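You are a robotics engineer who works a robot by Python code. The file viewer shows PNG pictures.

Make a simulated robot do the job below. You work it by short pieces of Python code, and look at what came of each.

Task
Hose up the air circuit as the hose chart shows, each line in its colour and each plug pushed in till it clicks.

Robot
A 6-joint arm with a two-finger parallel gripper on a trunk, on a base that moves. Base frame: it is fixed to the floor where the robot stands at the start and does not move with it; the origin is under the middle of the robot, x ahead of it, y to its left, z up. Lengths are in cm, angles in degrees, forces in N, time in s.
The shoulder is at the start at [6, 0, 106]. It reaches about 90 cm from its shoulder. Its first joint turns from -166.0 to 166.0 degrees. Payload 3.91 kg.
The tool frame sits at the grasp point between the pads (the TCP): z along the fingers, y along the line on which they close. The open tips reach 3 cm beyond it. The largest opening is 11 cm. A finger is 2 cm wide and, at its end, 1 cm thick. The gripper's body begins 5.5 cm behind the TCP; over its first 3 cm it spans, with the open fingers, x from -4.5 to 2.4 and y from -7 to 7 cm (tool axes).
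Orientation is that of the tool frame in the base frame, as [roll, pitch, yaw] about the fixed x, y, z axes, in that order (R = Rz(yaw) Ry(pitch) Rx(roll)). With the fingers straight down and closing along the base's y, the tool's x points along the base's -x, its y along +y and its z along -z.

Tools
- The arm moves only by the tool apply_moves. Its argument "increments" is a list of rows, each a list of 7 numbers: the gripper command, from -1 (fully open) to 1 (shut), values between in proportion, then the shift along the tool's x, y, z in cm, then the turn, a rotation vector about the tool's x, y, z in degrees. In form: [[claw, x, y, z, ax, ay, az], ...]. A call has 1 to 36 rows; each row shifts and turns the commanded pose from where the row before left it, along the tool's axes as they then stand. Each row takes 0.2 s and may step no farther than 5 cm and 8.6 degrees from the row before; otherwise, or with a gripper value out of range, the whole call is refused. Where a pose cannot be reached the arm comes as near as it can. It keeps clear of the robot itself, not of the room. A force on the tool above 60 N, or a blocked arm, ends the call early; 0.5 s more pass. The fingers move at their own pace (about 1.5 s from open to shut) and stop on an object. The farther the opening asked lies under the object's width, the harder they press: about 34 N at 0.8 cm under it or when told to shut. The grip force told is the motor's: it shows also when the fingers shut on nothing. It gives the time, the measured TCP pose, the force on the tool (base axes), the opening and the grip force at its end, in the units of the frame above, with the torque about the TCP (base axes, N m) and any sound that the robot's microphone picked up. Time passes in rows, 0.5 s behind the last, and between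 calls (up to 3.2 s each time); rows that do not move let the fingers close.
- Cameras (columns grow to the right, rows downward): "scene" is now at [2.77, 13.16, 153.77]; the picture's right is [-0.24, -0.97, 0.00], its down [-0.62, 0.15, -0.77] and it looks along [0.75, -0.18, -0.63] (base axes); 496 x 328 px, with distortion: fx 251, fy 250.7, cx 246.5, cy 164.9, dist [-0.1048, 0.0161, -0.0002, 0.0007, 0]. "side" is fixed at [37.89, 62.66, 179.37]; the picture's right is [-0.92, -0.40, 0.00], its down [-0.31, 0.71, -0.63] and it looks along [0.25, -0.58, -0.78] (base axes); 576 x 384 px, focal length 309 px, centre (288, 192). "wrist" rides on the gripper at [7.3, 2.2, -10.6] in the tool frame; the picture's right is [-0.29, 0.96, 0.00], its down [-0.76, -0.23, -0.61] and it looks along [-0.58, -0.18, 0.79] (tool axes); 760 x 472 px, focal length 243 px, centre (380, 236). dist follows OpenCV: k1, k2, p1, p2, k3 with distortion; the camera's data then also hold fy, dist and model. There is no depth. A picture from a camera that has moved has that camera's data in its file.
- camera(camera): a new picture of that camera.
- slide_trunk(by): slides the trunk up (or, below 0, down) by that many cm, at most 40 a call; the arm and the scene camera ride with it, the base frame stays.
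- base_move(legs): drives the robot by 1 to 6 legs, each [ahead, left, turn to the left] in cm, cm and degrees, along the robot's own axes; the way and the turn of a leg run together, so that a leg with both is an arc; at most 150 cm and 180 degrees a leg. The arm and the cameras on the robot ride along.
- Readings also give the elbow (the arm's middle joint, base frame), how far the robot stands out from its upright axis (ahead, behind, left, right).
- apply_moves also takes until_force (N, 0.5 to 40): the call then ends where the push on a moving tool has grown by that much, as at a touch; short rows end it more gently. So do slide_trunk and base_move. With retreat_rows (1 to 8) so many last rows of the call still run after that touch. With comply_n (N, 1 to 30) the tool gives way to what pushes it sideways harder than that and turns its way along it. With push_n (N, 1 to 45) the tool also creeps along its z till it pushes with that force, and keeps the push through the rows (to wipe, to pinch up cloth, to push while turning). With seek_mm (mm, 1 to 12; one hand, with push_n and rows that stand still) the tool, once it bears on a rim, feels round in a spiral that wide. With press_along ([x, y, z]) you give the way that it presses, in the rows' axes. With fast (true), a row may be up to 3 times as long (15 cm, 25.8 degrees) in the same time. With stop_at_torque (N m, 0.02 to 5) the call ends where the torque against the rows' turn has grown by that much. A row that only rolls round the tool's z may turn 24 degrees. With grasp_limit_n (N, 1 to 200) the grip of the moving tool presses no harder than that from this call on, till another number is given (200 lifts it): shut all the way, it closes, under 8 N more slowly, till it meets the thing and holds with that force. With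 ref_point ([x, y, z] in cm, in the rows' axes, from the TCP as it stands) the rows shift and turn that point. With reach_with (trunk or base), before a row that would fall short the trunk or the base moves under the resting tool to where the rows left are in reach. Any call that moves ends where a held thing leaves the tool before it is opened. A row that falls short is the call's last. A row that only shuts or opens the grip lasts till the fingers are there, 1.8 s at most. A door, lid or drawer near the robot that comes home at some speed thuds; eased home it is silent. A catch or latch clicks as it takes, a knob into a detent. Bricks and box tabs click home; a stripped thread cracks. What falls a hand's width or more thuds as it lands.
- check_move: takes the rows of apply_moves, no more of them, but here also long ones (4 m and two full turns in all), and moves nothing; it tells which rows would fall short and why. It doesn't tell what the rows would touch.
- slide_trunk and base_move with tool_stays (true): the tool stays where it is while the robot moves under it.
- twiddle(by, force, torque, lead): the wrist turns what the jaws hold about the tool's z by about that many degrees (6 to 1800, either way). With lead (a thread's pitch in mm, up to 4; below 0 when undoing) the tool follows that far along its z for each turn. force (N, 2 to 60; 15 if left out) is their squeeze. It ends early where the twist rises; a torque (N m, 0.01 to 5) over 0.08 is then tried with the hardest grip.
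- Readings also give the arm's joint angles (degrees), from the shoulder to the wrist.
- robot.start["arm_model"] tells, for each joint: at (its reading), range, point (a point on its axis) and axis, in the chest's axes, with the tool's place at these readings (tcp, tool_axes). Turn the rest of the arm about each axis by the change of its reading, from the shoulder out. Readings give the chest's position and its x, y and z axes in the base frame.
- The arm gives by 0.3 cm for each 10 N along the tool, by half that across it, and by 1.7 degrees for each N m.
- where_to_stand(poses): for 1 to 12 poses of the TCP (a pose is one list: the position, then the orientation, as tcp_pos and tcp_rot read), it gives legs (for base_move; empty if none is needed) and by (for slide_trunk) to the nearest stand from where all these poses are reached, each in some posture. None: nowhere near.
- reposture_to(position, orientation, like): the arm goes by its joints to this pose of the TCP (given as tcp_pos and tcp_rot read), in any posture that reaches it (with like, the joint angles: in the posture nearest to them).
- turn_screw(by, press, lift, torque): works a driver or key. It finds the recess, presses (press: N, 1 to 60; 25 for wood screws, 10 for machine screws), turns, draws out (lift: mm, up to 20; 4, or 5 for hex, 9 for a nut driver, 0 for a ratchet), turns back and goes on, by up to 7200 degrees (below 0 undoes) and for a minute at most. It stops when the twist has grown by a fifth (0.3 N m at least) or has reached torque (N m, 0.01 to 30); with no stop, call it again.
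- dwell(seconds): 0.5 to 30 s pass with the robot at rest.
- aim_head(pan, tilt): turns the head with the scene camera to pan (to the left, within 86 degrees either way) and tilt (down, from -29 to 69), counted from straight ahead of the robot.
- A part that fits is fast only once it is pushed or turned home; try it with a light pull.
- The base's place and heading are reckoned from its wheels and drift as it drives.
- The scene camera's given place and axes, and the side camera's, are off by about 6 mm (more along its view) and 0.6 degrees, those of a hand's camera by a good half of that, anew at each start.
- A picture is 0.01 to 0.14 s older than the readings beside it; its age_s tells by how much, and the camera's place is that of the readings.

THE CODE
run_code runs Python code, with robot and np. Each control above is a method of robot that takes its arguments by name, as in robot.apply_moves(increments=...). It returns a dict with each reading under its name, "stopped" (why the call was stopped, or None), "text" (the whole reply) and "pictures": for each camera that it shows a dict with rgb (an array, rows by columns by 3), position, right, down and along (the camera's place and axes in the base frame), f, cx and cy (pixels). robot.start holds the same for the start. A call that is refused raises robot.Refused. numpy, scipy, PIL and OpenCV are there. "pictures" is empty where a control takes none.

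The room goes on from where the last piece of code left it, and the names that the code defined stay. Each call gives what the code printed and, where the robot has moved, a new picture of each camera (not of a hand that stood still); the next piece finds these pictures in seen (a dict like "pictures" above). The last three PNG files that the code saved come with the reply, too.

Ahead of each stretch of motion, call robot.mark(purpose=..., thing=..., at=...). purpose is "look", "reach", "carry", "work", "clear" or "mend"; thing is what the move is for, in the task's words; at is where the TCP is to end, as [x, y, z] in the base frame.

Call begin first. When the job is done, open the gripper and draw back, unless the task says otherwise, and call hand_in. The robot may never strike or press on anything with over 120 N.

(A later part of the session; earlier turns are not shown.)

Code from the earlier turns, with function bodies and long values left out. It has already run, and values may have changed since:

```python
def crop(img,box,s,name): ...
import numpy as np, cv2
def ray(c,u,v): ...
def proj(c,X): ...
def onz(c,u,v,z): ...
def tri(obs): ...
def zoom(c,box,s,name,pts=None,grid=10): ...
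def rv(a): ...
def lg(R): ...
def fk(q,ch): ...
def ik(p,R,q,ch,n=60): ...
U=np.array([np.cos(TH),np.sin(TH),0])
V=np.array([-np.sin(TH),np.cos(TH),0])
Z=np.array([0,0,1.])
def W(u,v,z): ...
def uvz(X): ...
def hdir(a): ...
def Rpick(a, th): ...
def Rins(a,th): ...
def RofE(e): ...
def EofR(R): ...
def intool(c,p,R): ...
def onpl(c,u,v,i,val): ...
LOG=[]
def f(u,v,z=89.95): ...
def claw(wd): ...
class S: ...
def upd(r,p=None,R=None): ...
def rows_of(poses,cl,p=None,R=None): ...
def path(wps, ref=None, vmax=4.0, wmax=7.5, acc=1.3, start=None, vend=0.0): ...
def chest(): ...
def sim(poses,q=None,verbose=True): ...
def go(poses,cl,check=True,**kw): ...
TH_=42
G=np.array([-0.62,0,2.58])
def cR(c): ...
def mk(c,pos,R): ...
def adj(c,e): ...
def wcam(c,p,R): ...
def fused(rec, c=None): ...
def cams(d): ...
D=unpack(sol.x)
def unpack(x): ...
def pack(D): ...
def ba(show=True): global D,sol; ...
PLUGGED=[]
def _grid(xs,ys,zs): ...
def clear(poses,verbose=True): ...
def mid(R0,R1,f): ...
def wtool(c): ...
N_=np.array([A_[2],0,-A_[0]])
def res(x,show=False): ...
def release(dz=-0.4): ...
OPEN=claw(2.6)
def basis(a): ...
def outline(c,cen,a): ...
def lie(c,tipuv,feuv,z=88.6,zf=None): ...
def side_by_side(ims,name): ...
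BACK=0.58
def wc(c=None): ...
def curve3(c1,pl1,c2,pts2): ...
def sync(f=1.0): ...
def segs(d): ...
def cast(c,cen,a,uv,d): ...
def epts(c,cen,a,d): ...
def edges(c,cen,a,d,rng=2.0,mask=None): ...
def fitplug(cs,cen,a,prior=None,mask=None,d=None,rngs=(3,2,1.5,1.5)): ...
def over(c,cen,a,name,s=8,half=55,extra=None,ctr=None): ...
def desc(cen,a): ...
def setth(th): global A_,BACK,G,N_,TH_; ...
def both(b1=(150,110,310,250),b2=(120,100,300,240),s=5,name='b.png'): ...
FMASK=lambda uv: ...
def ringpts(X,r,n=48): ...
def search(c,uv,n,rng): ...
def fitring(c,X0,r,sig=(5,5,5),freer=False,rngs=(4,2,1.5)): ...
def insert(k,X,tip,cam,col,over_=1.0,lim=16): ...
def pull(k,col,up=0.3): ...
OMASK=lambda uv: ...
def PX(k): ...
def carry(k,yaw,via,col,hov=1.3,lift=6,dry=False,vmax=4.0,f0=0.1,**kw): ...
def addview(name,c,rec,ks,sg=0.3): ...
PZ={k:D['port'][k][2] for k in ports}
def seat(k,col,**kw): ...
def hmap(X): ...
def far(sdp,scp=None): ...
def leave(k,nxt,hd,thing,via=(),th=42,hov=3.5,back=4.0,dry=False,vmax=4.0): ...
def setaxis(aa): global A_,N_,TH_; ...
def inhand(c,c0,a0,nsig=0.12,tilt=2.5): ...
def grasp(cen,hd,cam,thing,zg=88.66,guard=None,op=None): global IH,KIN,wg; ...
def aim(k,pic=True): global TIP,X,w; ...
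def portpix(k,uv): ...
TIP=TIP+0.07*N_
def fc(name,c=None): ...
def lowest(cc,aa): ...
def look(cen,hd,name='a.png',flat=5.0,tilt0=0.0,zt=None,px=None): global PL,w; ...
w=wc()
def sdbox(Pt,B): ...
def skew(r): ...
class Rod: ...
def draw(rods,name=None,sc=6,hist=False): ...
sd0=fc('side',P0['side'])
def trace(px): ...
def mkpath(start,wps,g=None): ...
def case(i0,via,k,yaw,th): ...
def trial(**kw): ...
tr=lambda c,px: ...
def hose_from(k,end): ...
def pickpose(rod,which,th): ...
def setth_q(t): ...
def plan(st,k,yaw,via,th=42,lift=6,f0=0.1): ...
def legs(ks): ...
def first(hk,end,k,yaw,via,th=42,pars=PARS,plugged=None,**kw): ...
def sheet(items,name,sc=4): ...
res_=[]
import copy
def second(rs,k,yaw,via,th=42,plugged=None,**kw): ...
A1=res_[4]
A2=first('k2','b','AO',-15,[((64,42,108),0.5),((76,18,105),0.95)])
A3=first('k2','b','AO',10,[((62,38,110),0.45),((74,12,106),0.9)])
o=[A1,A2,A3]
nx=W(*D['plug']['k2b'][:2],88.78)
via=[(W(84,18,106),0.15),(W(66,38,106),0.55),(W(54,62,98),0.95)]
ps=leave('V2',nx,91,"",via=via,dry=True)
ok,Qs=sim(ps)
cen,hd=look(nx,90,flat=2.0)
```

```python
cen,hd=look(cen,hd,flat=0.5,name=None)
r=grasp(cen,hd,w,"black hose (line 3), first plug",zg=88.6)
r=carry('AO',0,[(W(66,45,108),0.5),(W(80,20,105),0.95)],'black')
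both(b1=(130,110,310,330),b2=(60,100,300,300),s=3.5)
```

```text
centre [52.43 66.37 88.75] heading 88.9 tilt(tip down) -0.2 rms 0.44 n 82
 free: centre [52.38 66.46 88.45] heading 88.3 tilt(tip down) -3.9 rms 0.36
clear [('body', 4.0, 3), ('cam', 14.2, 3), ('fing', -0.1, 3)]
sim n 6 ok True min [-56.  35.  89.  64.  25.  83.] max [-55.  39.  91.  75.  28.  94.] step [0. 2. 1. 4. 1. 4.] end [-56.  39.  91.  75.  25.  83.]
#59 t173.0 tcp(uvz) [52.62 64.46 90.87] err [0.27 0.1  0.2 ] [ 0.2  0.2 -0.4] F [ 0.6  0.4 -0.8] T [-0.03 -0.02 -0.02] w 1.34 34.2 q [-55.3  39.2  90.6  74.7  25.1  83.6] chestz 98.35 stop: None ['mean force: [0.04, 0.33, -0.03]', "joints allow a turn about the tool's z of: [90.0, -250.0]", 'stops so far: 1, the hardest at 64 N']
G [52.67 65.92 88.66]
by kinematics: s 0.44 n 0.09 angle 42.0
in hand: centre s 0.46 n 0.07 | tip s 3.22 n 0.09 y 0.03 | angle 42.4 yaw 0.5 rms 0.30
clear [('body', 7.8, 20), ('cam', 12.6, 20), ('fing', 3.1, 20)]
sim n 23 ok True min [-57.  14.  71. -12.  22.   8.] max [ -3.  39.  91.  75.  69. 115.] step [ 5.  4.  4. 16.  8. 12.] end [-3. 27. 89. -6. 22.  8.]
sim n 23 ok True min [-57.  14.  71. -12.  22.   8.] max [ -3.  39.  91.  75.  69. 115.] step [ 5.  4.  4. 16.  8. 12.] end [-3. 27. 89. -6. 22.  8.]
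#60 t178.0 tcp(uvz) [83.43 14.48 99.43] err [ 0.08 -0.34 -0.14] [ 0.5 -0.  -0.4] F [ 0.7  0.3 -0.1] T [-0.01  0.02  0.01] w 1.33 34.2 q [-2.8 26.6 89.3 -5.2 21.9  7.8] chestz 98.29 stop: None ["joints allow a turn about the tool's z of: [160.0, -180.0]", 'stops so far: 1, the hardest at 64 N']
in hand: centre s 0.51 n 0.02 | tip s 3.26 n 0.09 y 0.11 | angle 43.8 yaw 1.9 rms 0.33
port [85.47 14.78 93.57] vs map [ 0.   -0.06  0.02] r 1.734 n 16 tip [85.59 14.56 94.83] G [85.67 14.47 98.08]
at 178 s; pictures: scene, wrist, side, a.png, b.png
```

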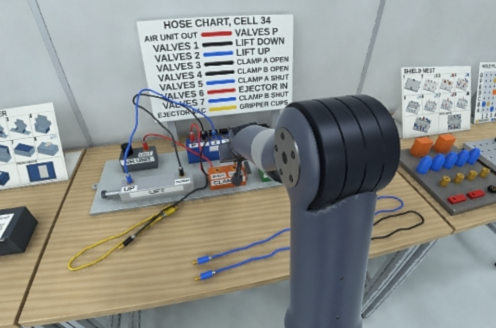

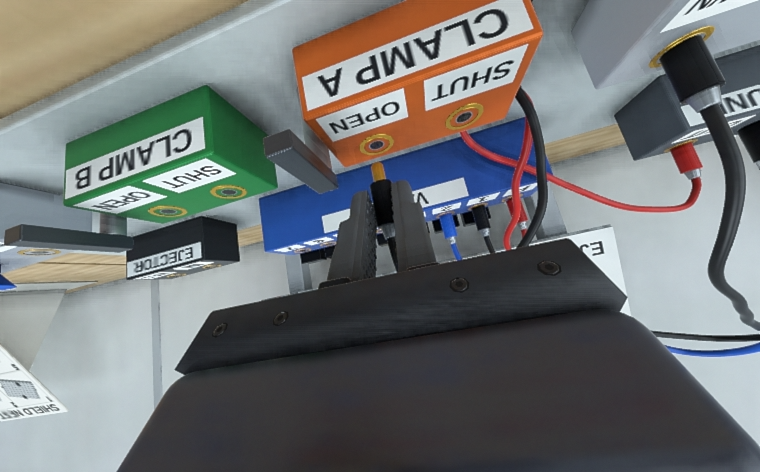

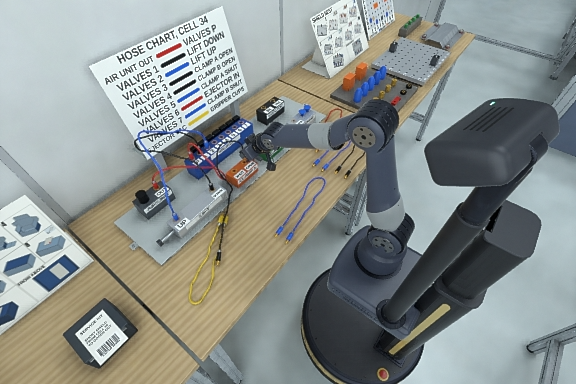

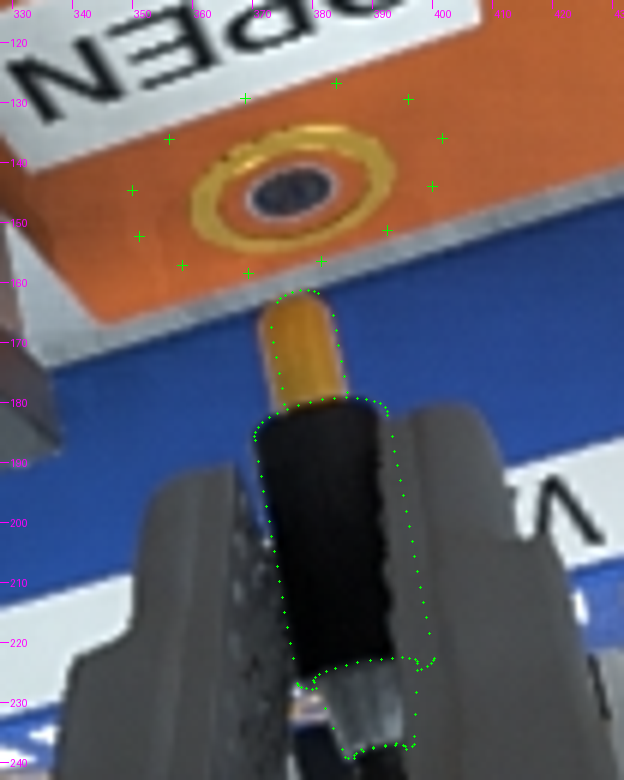

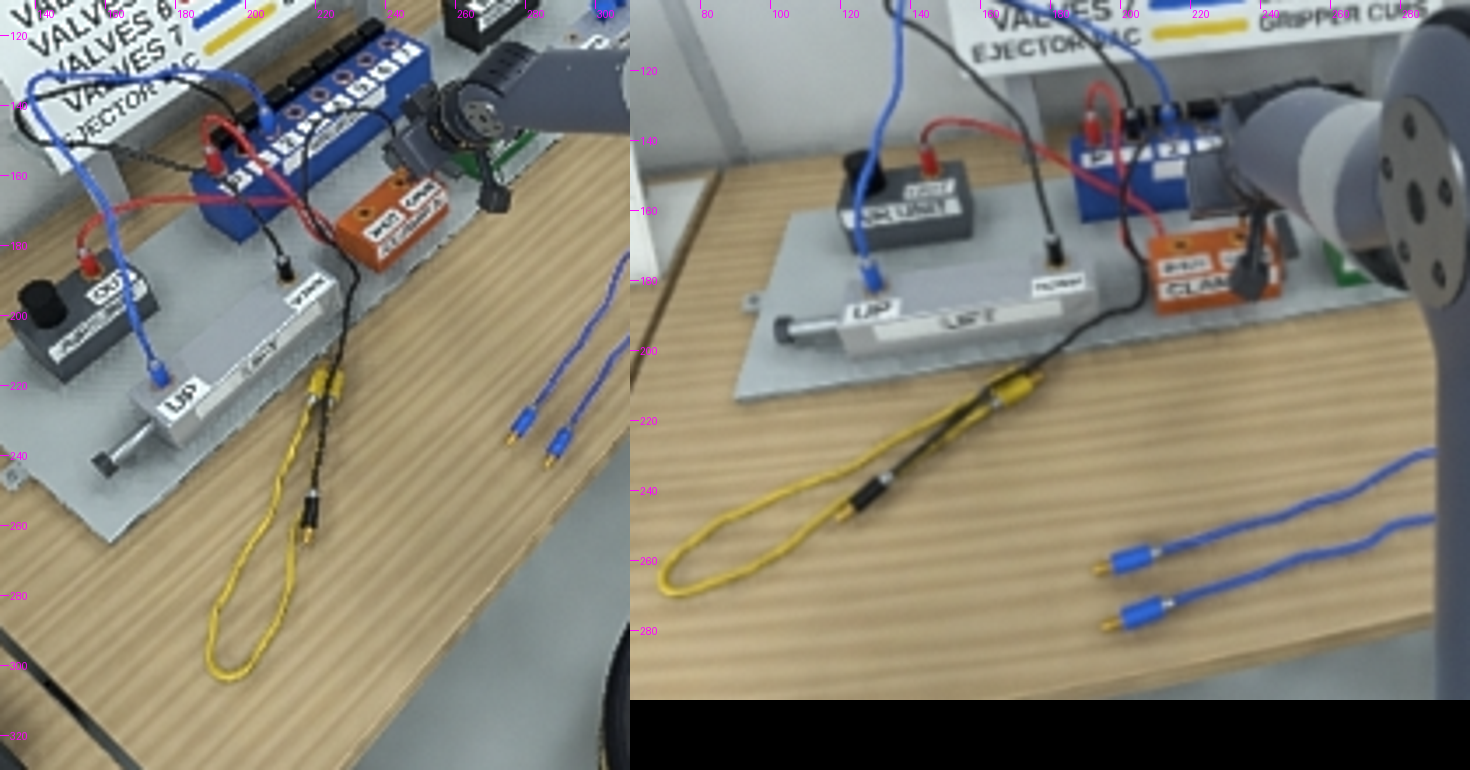

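```python
def hole(c,uv0,r=9):
    img=c['rgb'].astype(float);u0,v0=uv0
    for _ in range(4):
        yy,xx=np.mgrid[int(v0)-r:int(v0)+r+1,int(u0)-r:int(u0)+r+1];L=img[yy,xx].max(-1)
        rr=np.hypot((xx+.5-u0),(yy+.5-v0)*1.5)
        lo=np.percentile(L[rr<r],8);hi=np.percentile(L[rr<r],75)
        wt=np.clip(((lo+hi)/2-L)/(hi-lo)*3+0.5,0,1)*(rr<r)
        u0,v0=((xx+.5)*wt).sum()/wt.sum(),((yy+.5)*wt).sum()/wt.sum()
    return np.array([u0,v0])
uv=hole(w,(376.5,145));print(uv)
X=portpix('AO',uv);print(uvz(X).round(2));X[2]=(X[2]+PZ['AO'])/2
TIP[1]=0.05
def seat(k,col,**kw):
    r=insert(k,X,TIP-0.16*N_,w,col,**kw)
    if 'snap' in r['text'] and not r['stopped']:
        r=pull(k,col,up=0.35); 
        if k not in PLUGGED: PLUGGED.append(k)
    c=wc();zoom(c,(330,130,430,250),4,'a.png')
    return r
r=seat('AO','black',over_=0.75)
both(b1=(180,195,250,310),b2=(100,190,190,280),s=8)
```

```text
[376.65510924 145.12885059]
[85.47 14.82 93.63]
shift [-0.28  0.26  0.  ] height 1.24
sim n 12 ok True min [-4. 27. 89. -9. 16.  8.] max [-3. 29. 92. -5. 22. 12.] step [1. 0. 1. 1. 1. 1.] end [-4. 29. 92. -9. 16. 12.]
#61 t180.6 tcp(uvz) [83.29 14.85 96.81] err [ 0.22 -0.23  0.64] [ 0.6 -1.  -0.5] F [-0.4 -0.1 15. ] T [-0.05 -0.23  0.  ] w 1.33 34.1 q [-3.2 28.7 92.2 -8.  16.2 11. ] chestz 98.26 stop: None ["joints allow a turn about the tool's z of: [160.0, -180.0]", 'heard: snap', 'stops so far: 1, the hardest at 64 N']
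short of seat by -0.11
#62 t181.6 tcp(uvz) [83.18 14.84 96.94] err [ 0.11 -0.24 -0.33] [ 0.5 -0.1 -0.4] F [ 4.2  0.4 -3.9] T [ 0.02 -0.06  0.  ] w 1.33 34.2 q [-3.2 28.5 91.8 -7.5 17.5 10.4] chestz 98.23 stop: None ["joints allow a turn about the tool's z of: [160.0, -180.0]", 'stops so far: 1, the hardest at 64 N']
rose by 0.13
at 182 s; pictures: scene, wrist, side, a.png, b.png
```

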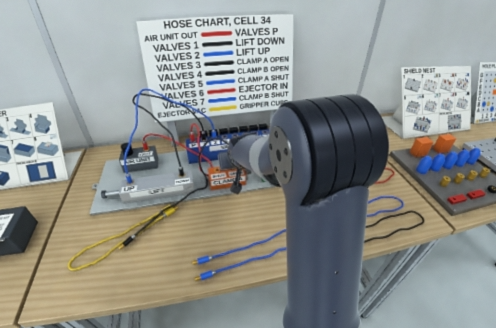

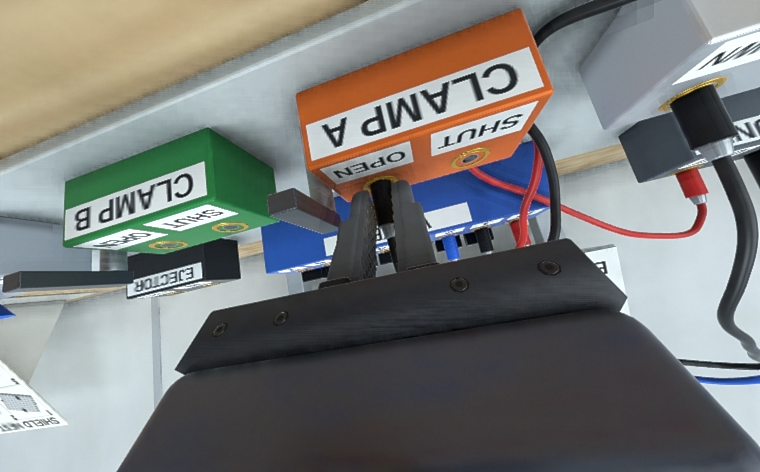

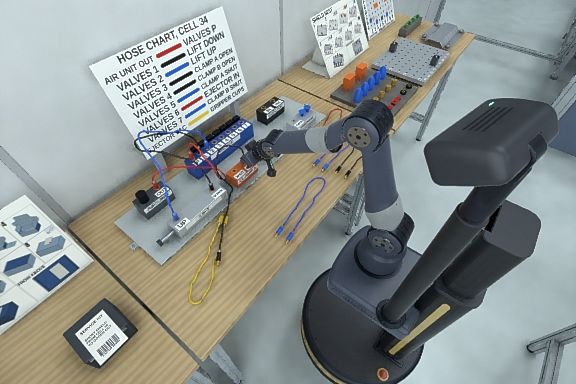

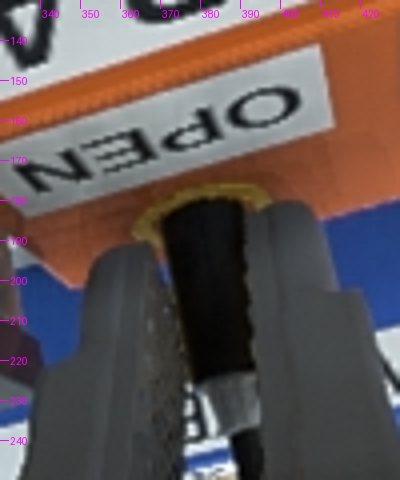

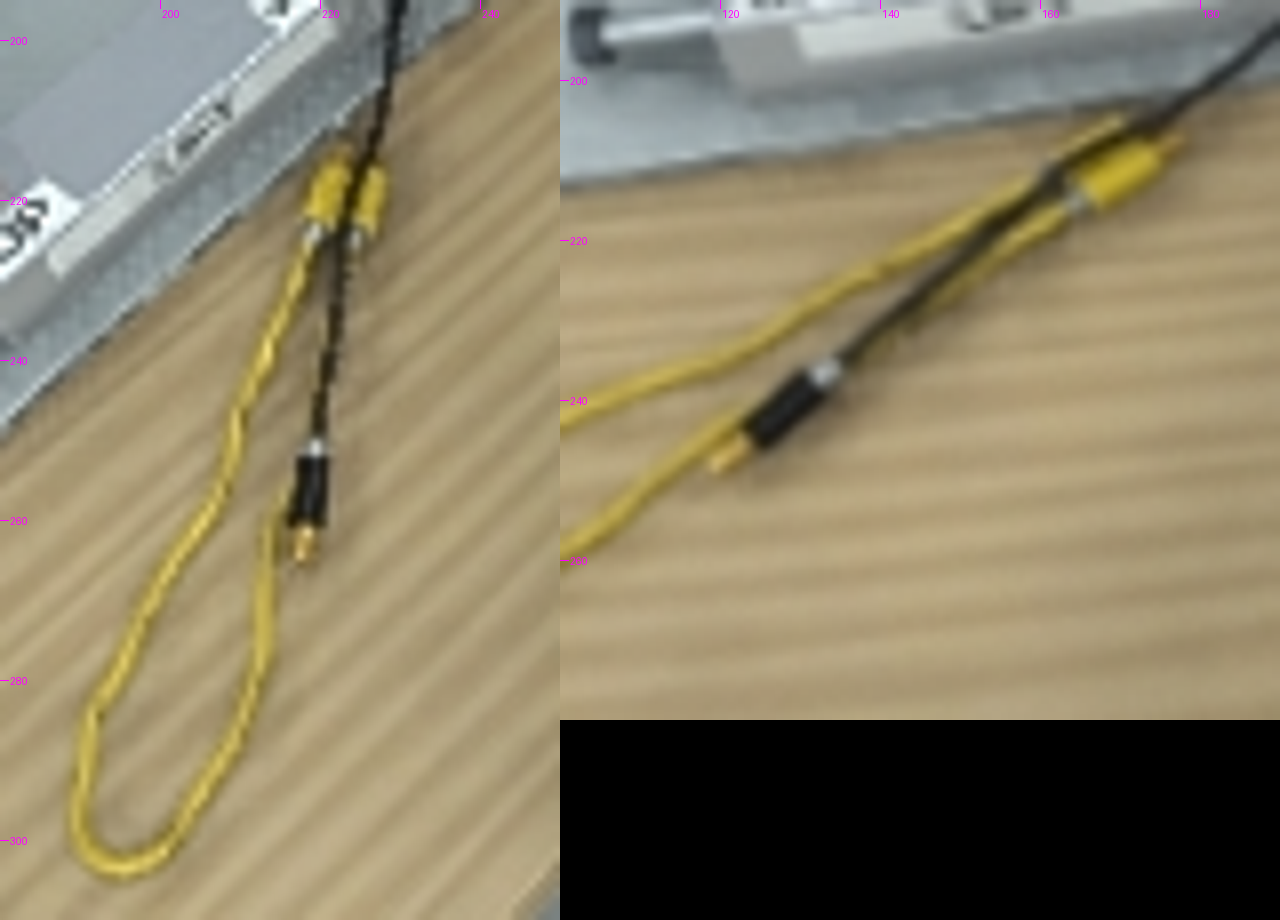

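```python
nx,hd=far([(217.7,265),(219.6,249.7)],[(118.7,248.3),(134.3,235.7)])
OPEN=claw(2.35)
r=leave('AO',nx,hd,"black hose (line 3), second plug",via=[(W(75,20,102),0.25),(W(68,42,99),0.85)],hov=3.0)
w=wc();zoom(w,(320,130,450,280),6,'a.png')
```

```text
tri [65.38 49.99 88.72] [68.38 46.01 89.24] [0.05, 0.05] [0.13, 0.13]
side centre [67.23 47.71 88.8 ] heading 128.6 tilt(tip down) 1.1 5.29
scene centre [67.08 47.88 88.81] heading 130.3 tilt(tip down) 1.1 5.0
G [-0.62  0.    2.58] BACK 0.57
clear [('body', 7.3, 16), ('cam', 12.2, 0), ('fing', 2.7, 0)]
sim n 18 ok True min [-23.  16.  63.  -9.  18.  10.] max [-3. 50. 96. 46. 89. 62.] step [ 2.  5.  3.  6. 11.  5.] end [-23.  50.  64.  46.  85.  62.]
#63 t182.3 tcp(uvz) [83.15 14.79 96.94] err [ 0.08 -0.29  0.02] [ 0.4 -0.  -0.4] F [ 0.2  0.4 -0.5] T [-0.01  0.02  0.02] w 2.29 0.0 q [-3.2 28.5 91.9 -7.6 17.5 10.5] chestz 98.28 stop: None ["joints allow a turn about the tool's z of: [160.0, -180.0]", 'stops so far: 1, the hardest at 64 N']
sim n 18 ok True min [-23.  16.  64.  -9.  18.  10.] max [-3. 50. 96. 46. 89. 62.] step [ 2.  5.  3.  6. 11.  5.] end [-23.  50.  64.  46.  85.  62.]
#64 t186.4 tcp(uvz) [68.6  46.   94.26] err [ 0.13 -0.2   0.29] [ 0.3 -0.  -0.1] F [-1.  -0.  -0.6] T [-0.01 -0.03  0.02] w 2.29 0.0 q [-23.   49.9  63.5  46.   85.5  61.9] chestz 98.28 stop: None ["joints allow a turn about the tool's z of: [110.0, -230.0]", 'stops so far: 1, the hardest at 64 N']
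at 186 s; pictures: scene, wrist, side, a.png
```

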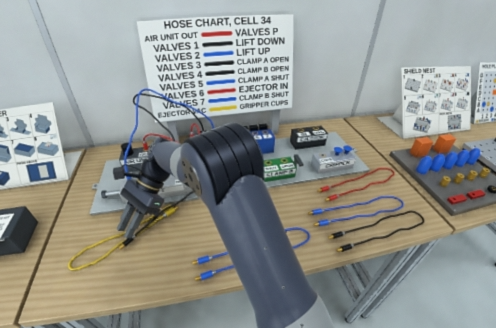

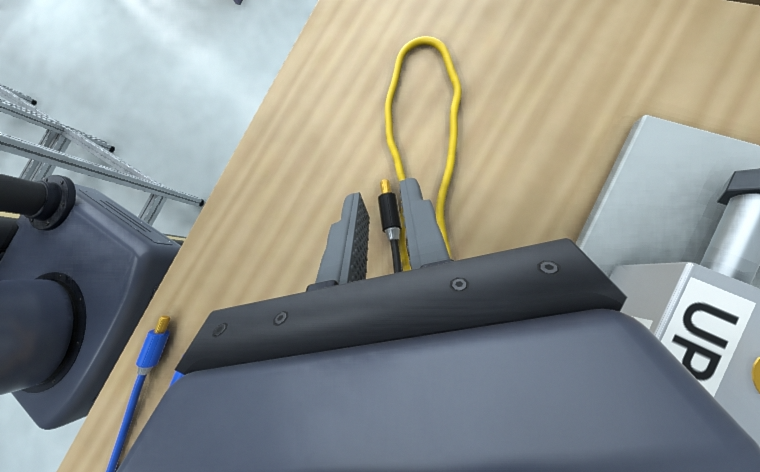

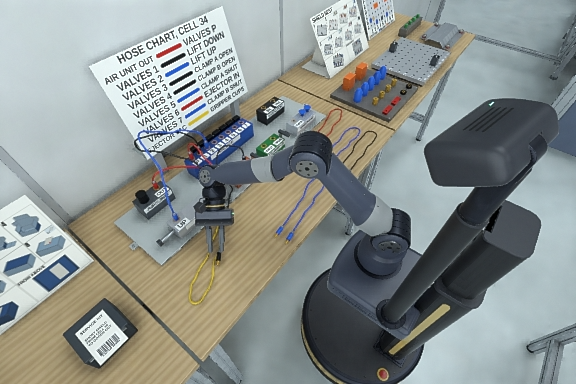

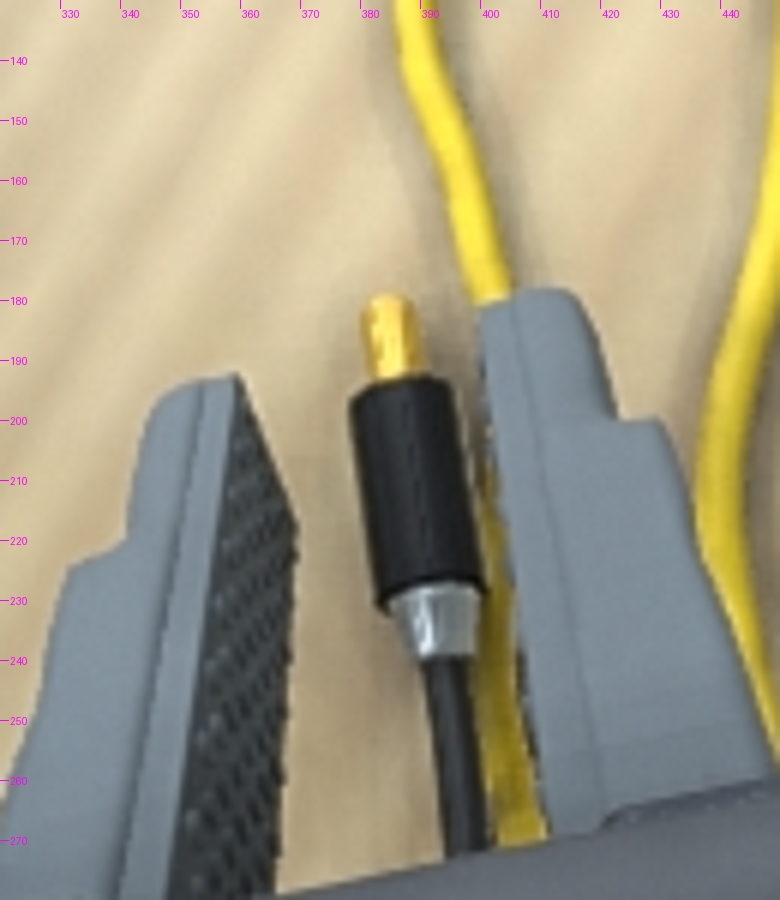

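```python
OMASK=lambda uv: (uv[:,1]<176)|((uv[:,0]<398+(uv[:,1]-180)*0.11)&(uv[:,0]>np.minimum(370,360+(uv[:,1]-192)*0.4)))
cen,hd=look(nx,hd,tilt0=6,flat=5,px=[(384.3,180),(394.5,240.5)])
setth(48)
pf,Rf=fused(LOG[-1],w['raw'])
Rg=Rpick(hd+2,TH_); g=cen-BACK*hdir(hd); g[2]=88.66; g=g+0.8*((S.p+S.R@G)-(pf+Rf@G)); y_=Rg[:,1]
ps=path([(g+Z*1.8,Rg),(g+Z*0.68,Rg)],vmax=1.5,acc=0.8)
ps+=[(g+Z*z-y_*s-Rg@G,Rg) for s,z in ((0.3,0.66),(0.8,0.66),(1.3,0.66),(1.75,0.62),(1.9,0.35),(1.9,0.05))]
robot.mark(purpose="reach",thing="black hose (line 3), second plug",at=list(ps[-1][0]))
r=go(ps,OPEN)
w=wc();zoom(w,(320,130,450,280),6,'b.png')
```

```text
centre [66.92 47.7  88.78] heading 127.9 tilt(tip down) 6.0 rms 0.36 n 72
 free: centre [66.89 47.72 88.68] heading 127.8 tilt(tip down) 5.4 rms 0.38
G [-0.58  0.    2.62] BACK 0.6
sim n 10 ok True min [-25.  48.  64.  41.  78.  60.] max [-23.  50.  71.  46.  86.  63.] step [1. 1. 1. 3. 3. 1.] end [-25.  48.  71.  41.  78.  60.]
#65 t188.6 tcp(uvz) [67.07 45.2  91.36] err [0.48 0.09 0.56] [ 0.9 -0.5 -0.3] F [ 3.   4.  13.1] T [ 0.36 -0.1  -0.07] w 2.41 2.8 q [-24.3  47.8  70.2  41.9  78.3  59.7] chestz 98.3 stop: None ["joints allow a turn about the tool's z of: [110.0, -230.0]", 'stops so far: 1, the hardest at 64 N']
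at 189 s; pictures: scene, wrist, side, a.png, b.png
```

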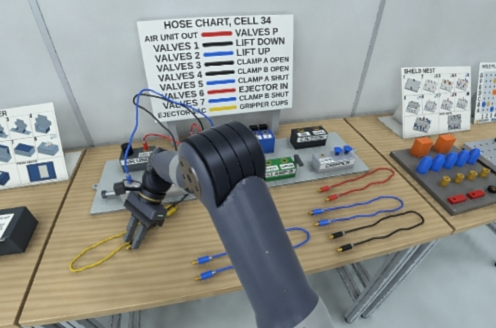

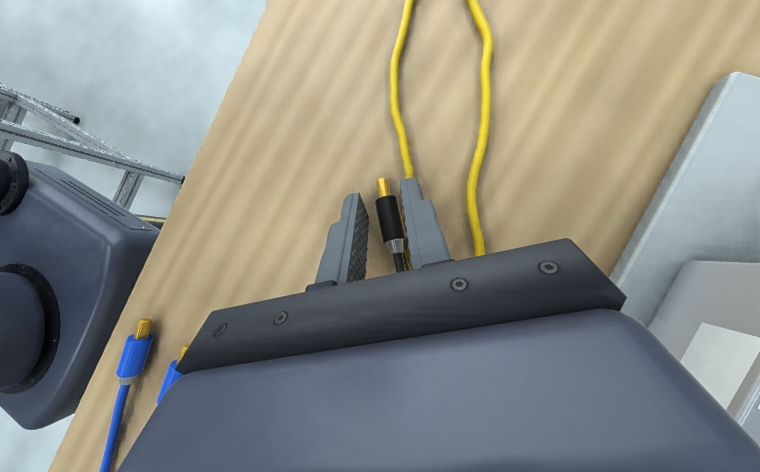

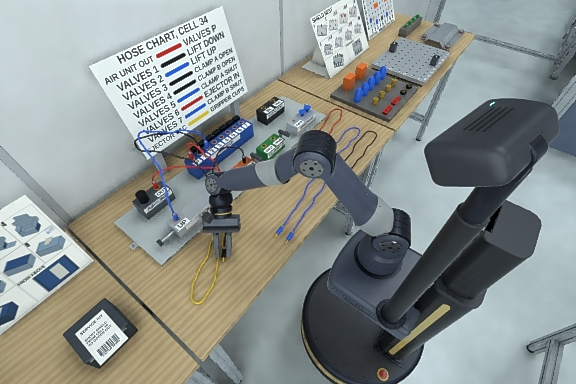

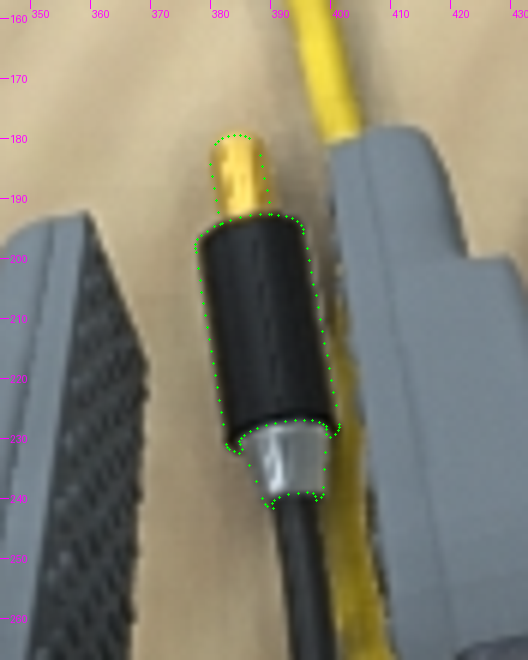

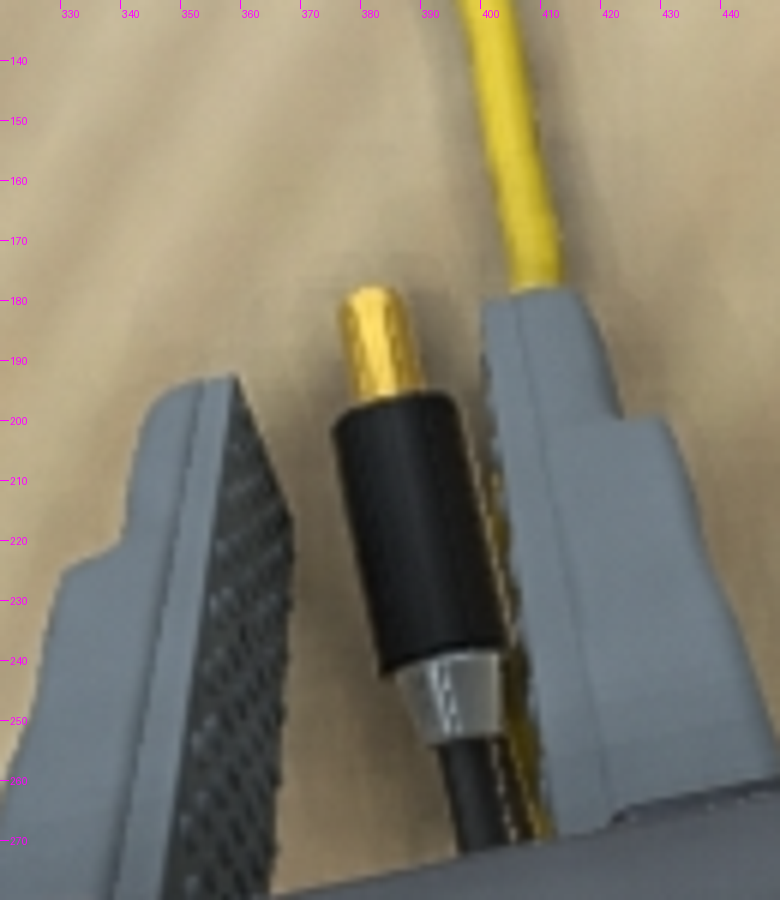

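```python
a_=hdir(hd+2);p0=S.p.copy()
ps=[(p0+Z*z-y_*s-a_*b,S.R) for s,z,b in ((0,0.6,0),(0,1.0,0.3),(0.2,1.0,0.7),(0.7,0.95,1.0),(1.3,0.95,1.1),(1.7,0.95,1.1))]
robot.mark(purpose="mend",thing="black hose plug, part it from the yellow hose",at=list(ps[-1][0]))
r=go(ps,OPEN)
w=wc();zoom(w,(320,130,450,280),6,'b.png')
pf,Rf=fused(LOG[-1],w['raw']);print(uvz(pf+Rf@G))
```

```text
sim n 6 ok True min [-25.  45.  70.  41.  78.  59.] max [-23.  48.  74.  42.  80.  61.] step [0. 1. 1. 1. 1. 1.] end [-23.  45.  74.  41.  79.  59.]
#66 t190.1 tcp(uvz) [66.17 43.11 91.88] err [ 0.17 -0.07  0.13] [ 0.3 -0.2 -0.4] F [ 0.3 -0.9 -0.7] T [-0.01  0.01  0.02] w 2.34 0.0 q [-22.7  45.4  73.4  40.9  78.9  58.5] chestz 98.27 stop: None ["joints allow a turn about the tool's z of: [110.0, -230.0]", 'stops so far: 1, the hardest at 64 N']
[65.40795199 44.10578684 89.5474341 ]
at 191 s; pictures: scene, wrist, side, b.png
```

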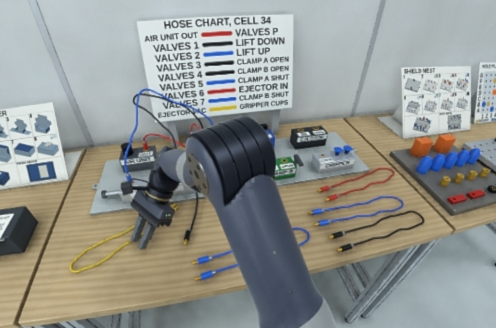

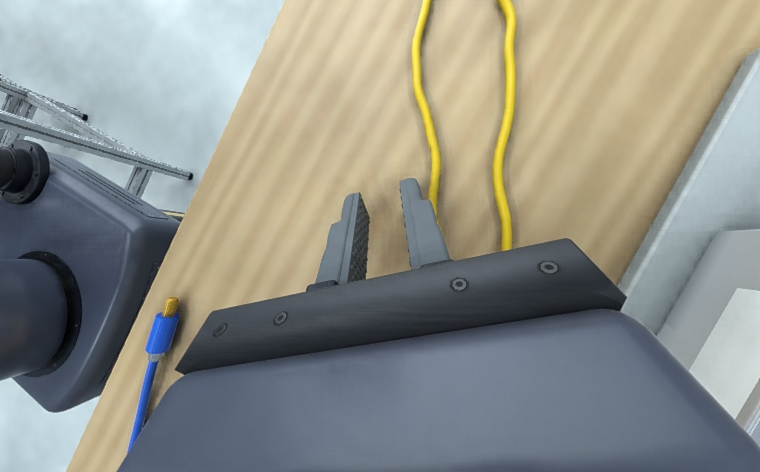

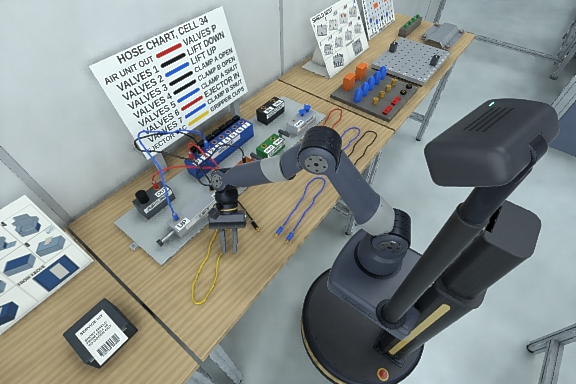

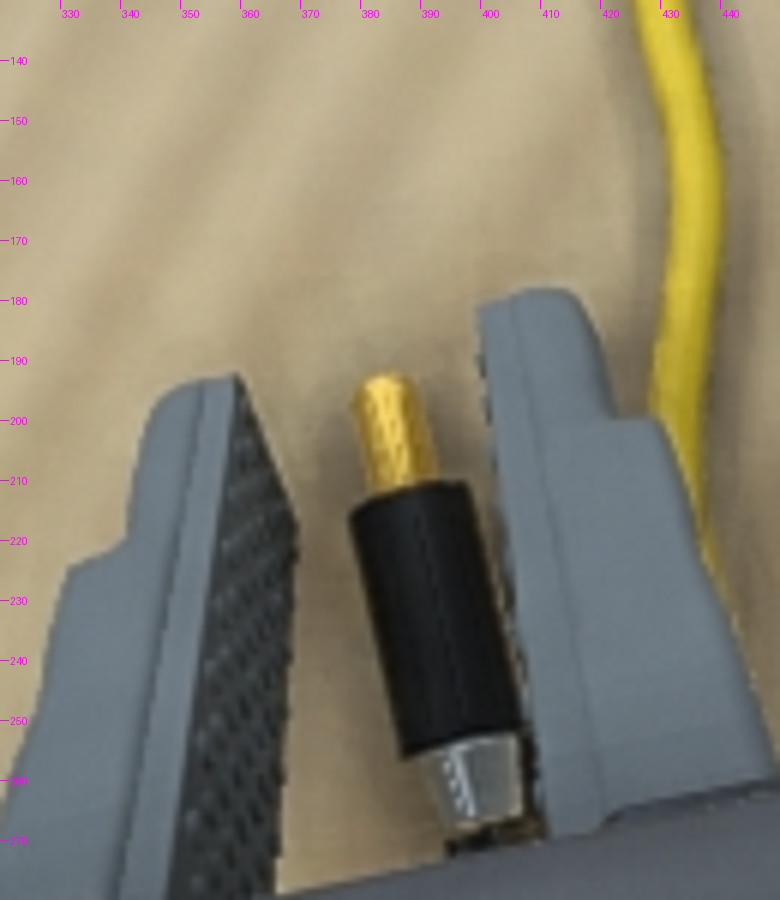

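```python
side_by_side([zoom(seen['side'],(205,120,285,250),7,None),zoom(seen['scene'],(150,170,230,260),10,None)],'a.png')
```

```text
at 191 s; pictures: a.png
```

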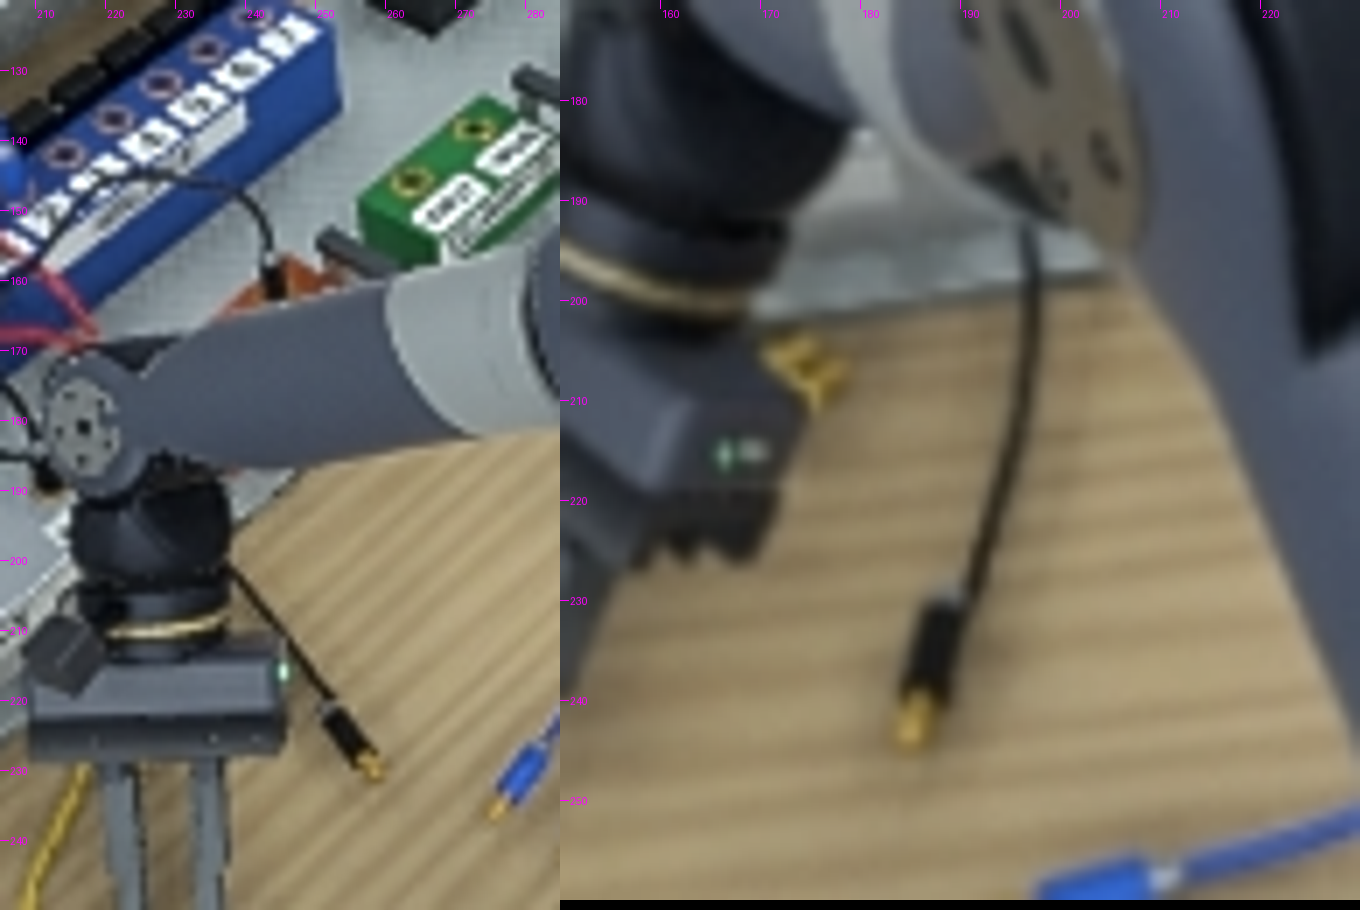

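```python
nx,hd=far([(259,230.7),(251.5,220.3)],[(185,244),(189.3,228.7)])
setth(46);OPEN=claw(2.6)
Rg=Rpick(hd,TH_);g=nx-BACK*hdir(hd);g0=S.p+S.R@G
ps=path([(g0+Z*3.2-V*1.5,mid(S.R,Rg,0.15)),(g+Z*4.6+V*2,mid(S.R,Rg,0.85)),(g+Z*3,Rg)]);clear(ps[1:])
robot.mark(purpose="reach",thing="black hose (line 3), second plug",at=list(ps[-1][0]))
r=go(ps,OPEN)
OMASK=lambda uv: (uv[:,1]<176)|((uv[:,0]<400.5+(uv[:,1]-180)*0.13)&(uv[:,0]>np.minimum(369,359+(uv[:,1]-192)*0.4)))
cen,hd=look(nx,hd,flat=5,tilt0=2)
both(b1=(170,100,300,240),b2=(140,100,300,250),s=5)
```

```text
tri [63.28 32.62 88.72] [67.91 31.16 88.95] [0.02, 0.02] [0.1, 0.1]
side centre [65.91 31.76 88.8 ] heading 161.8 tilt(tip down) 1.1 5.02
scene centre [65.79 31.84 88.81] heading 162.8 tilt(tip down) 1.2 4.85
G [-0.59  0.    2.61] BACK 0.59
clear [('body', 7.9, 6), ('cam', 17.9, 6), ('fing', 3.2, 6)]
sim n 8 ok True min [-23.  44.  62.  23.  79.  32.] max [-15.  50.  73.  41. 106.  59.] step [2. 1. 3. 4. 6. 6.] end [-15.  50.  62.  23. 106.  32.]
#67 t193.7 tcp(uvz) [68.08 31.09 94.1 ] err [ 0.35 -0.11  0.03] [ 0.2 -0.2 -0.2] F [-0.2 -0.3  0.6] T [ 0.02 -0.03  0.02] w 2.58 0.0 q [-14.5  50.2  61.1  23.1 106.3  31.4] chestz 98.28 stop: None ["joints allow a turn about the tool's z of: [140.0, -200.0]", 'stops so far: 1, the hardest at 64 N']
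centre [66.78 32.99 88.83] heading 171.1 tilt(tip down) 2.0 rms 0.0 n 1
 free: centre [66.78 32.99 88.83] heading 171.1 tilt(tip down) 2.0 rms 0.0
at 194 s; pictures: scene, wrist, side, a.png, b.png
```

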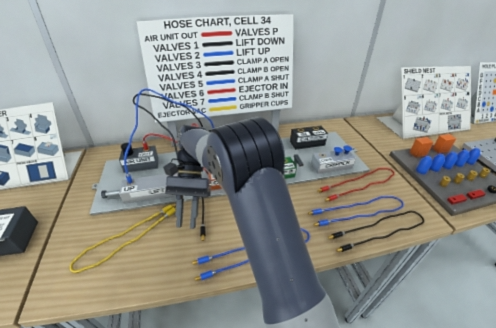

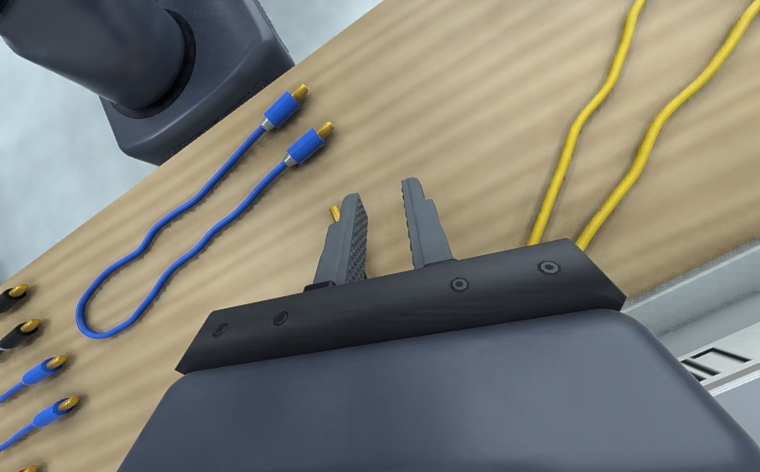

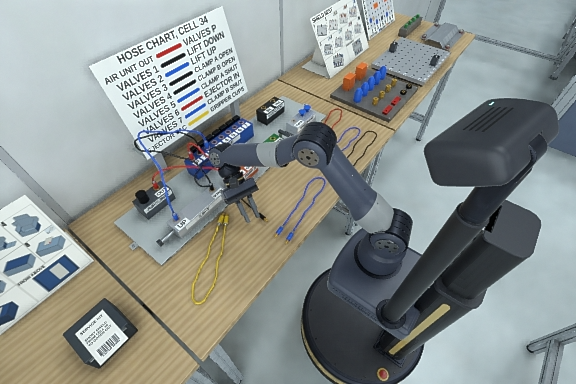

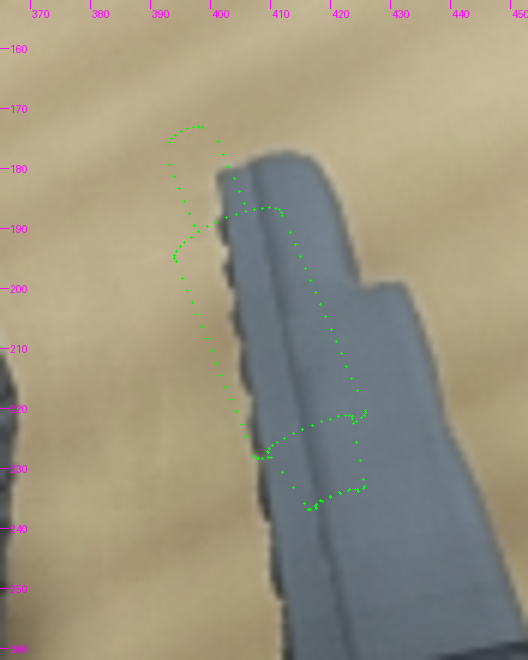

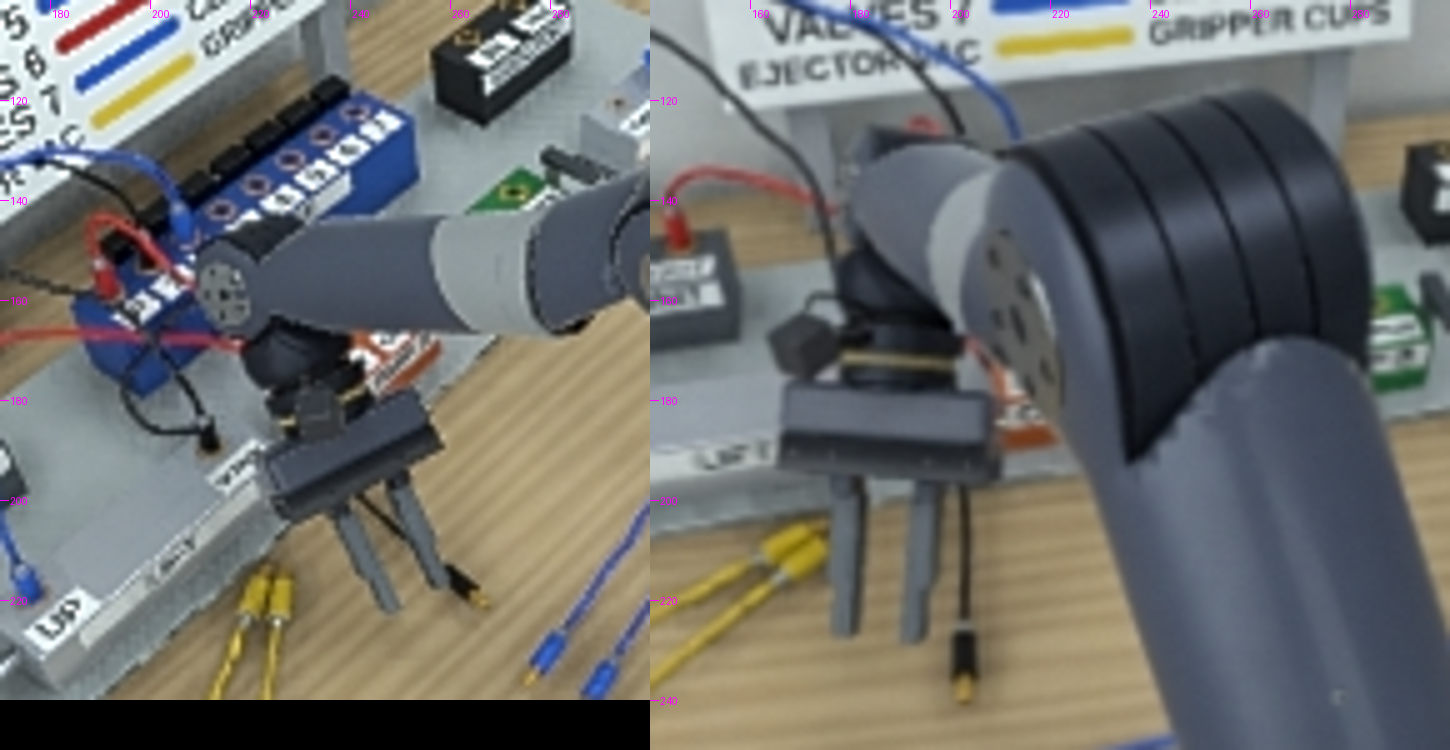

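```python
sc_=fc('scene');cen_,a_,hd=lie(sc_,(202.7,240.3),(203,224),z=88.8)
print(uvz(onz(w,332.5,207,88.7)).round(2),uvz(cen_+2.76*a_).round(2))
tp=onz(w,332.5,207,88.7);nx=tp-2.76*hdir(hd);nx[2]=88.8
setth(55)
Rg=Rpick(hd,TH_);g=nx-BACK*hdir(hd)
ps=path([(g+Z*2.2,Rg)],vmax=2.0,acc=0.9);clear(ps)
robot.mark(purpose="reach",thing="black hose (line 3), second plug",at=list(ps[-1][0]))
r=go(ps,OPEN)
w=wc();zoom(w,(320,130,450,280),6,'a.png')
both(b1=(170,100,300,240),b2=(140,100,300,250),s=5)
```

```text
centre [66.3 27.6 88.8] heading 173.3 len 5.38 (5.05)
[63.45 27.85 88.7 ] [63.56 27.92 88.8 ]
G [-0.51  0.    2.66] BACK 0.6
clear [('body', 8.0, 0), ('cam', 17.6, 3), ('fing', 2.4, 3)]
sim n 4 ok True min [-15.  46.  61.  12. 101.  20.] max [-14.  50.  66.  23. 106.  31.] step [0. 1. 2. 4. 2. 4.] end [-14.  46.  66.  12. 101.  20.]
#68 t194.8 tcp(uvz) [68.21 27.09 93.51] err [ 0.31 -0.24  0.04] [ 0.4 -0.2 -0.4] F [-0.1  0.4 -0.3] T [-0.01  0.01 -0.01] w 2.58 0.1 q [-13.9  46.1  65.9  12.6 100.6  19.8] chestz 98.27 stop: None ["joints allow a turn about the tool's z of: [150.0, -190.0]", 'stops so far: 1, the hardest at 64 N']
at 195 s; pictures: scene, wrist, side, a.png, b.png
```

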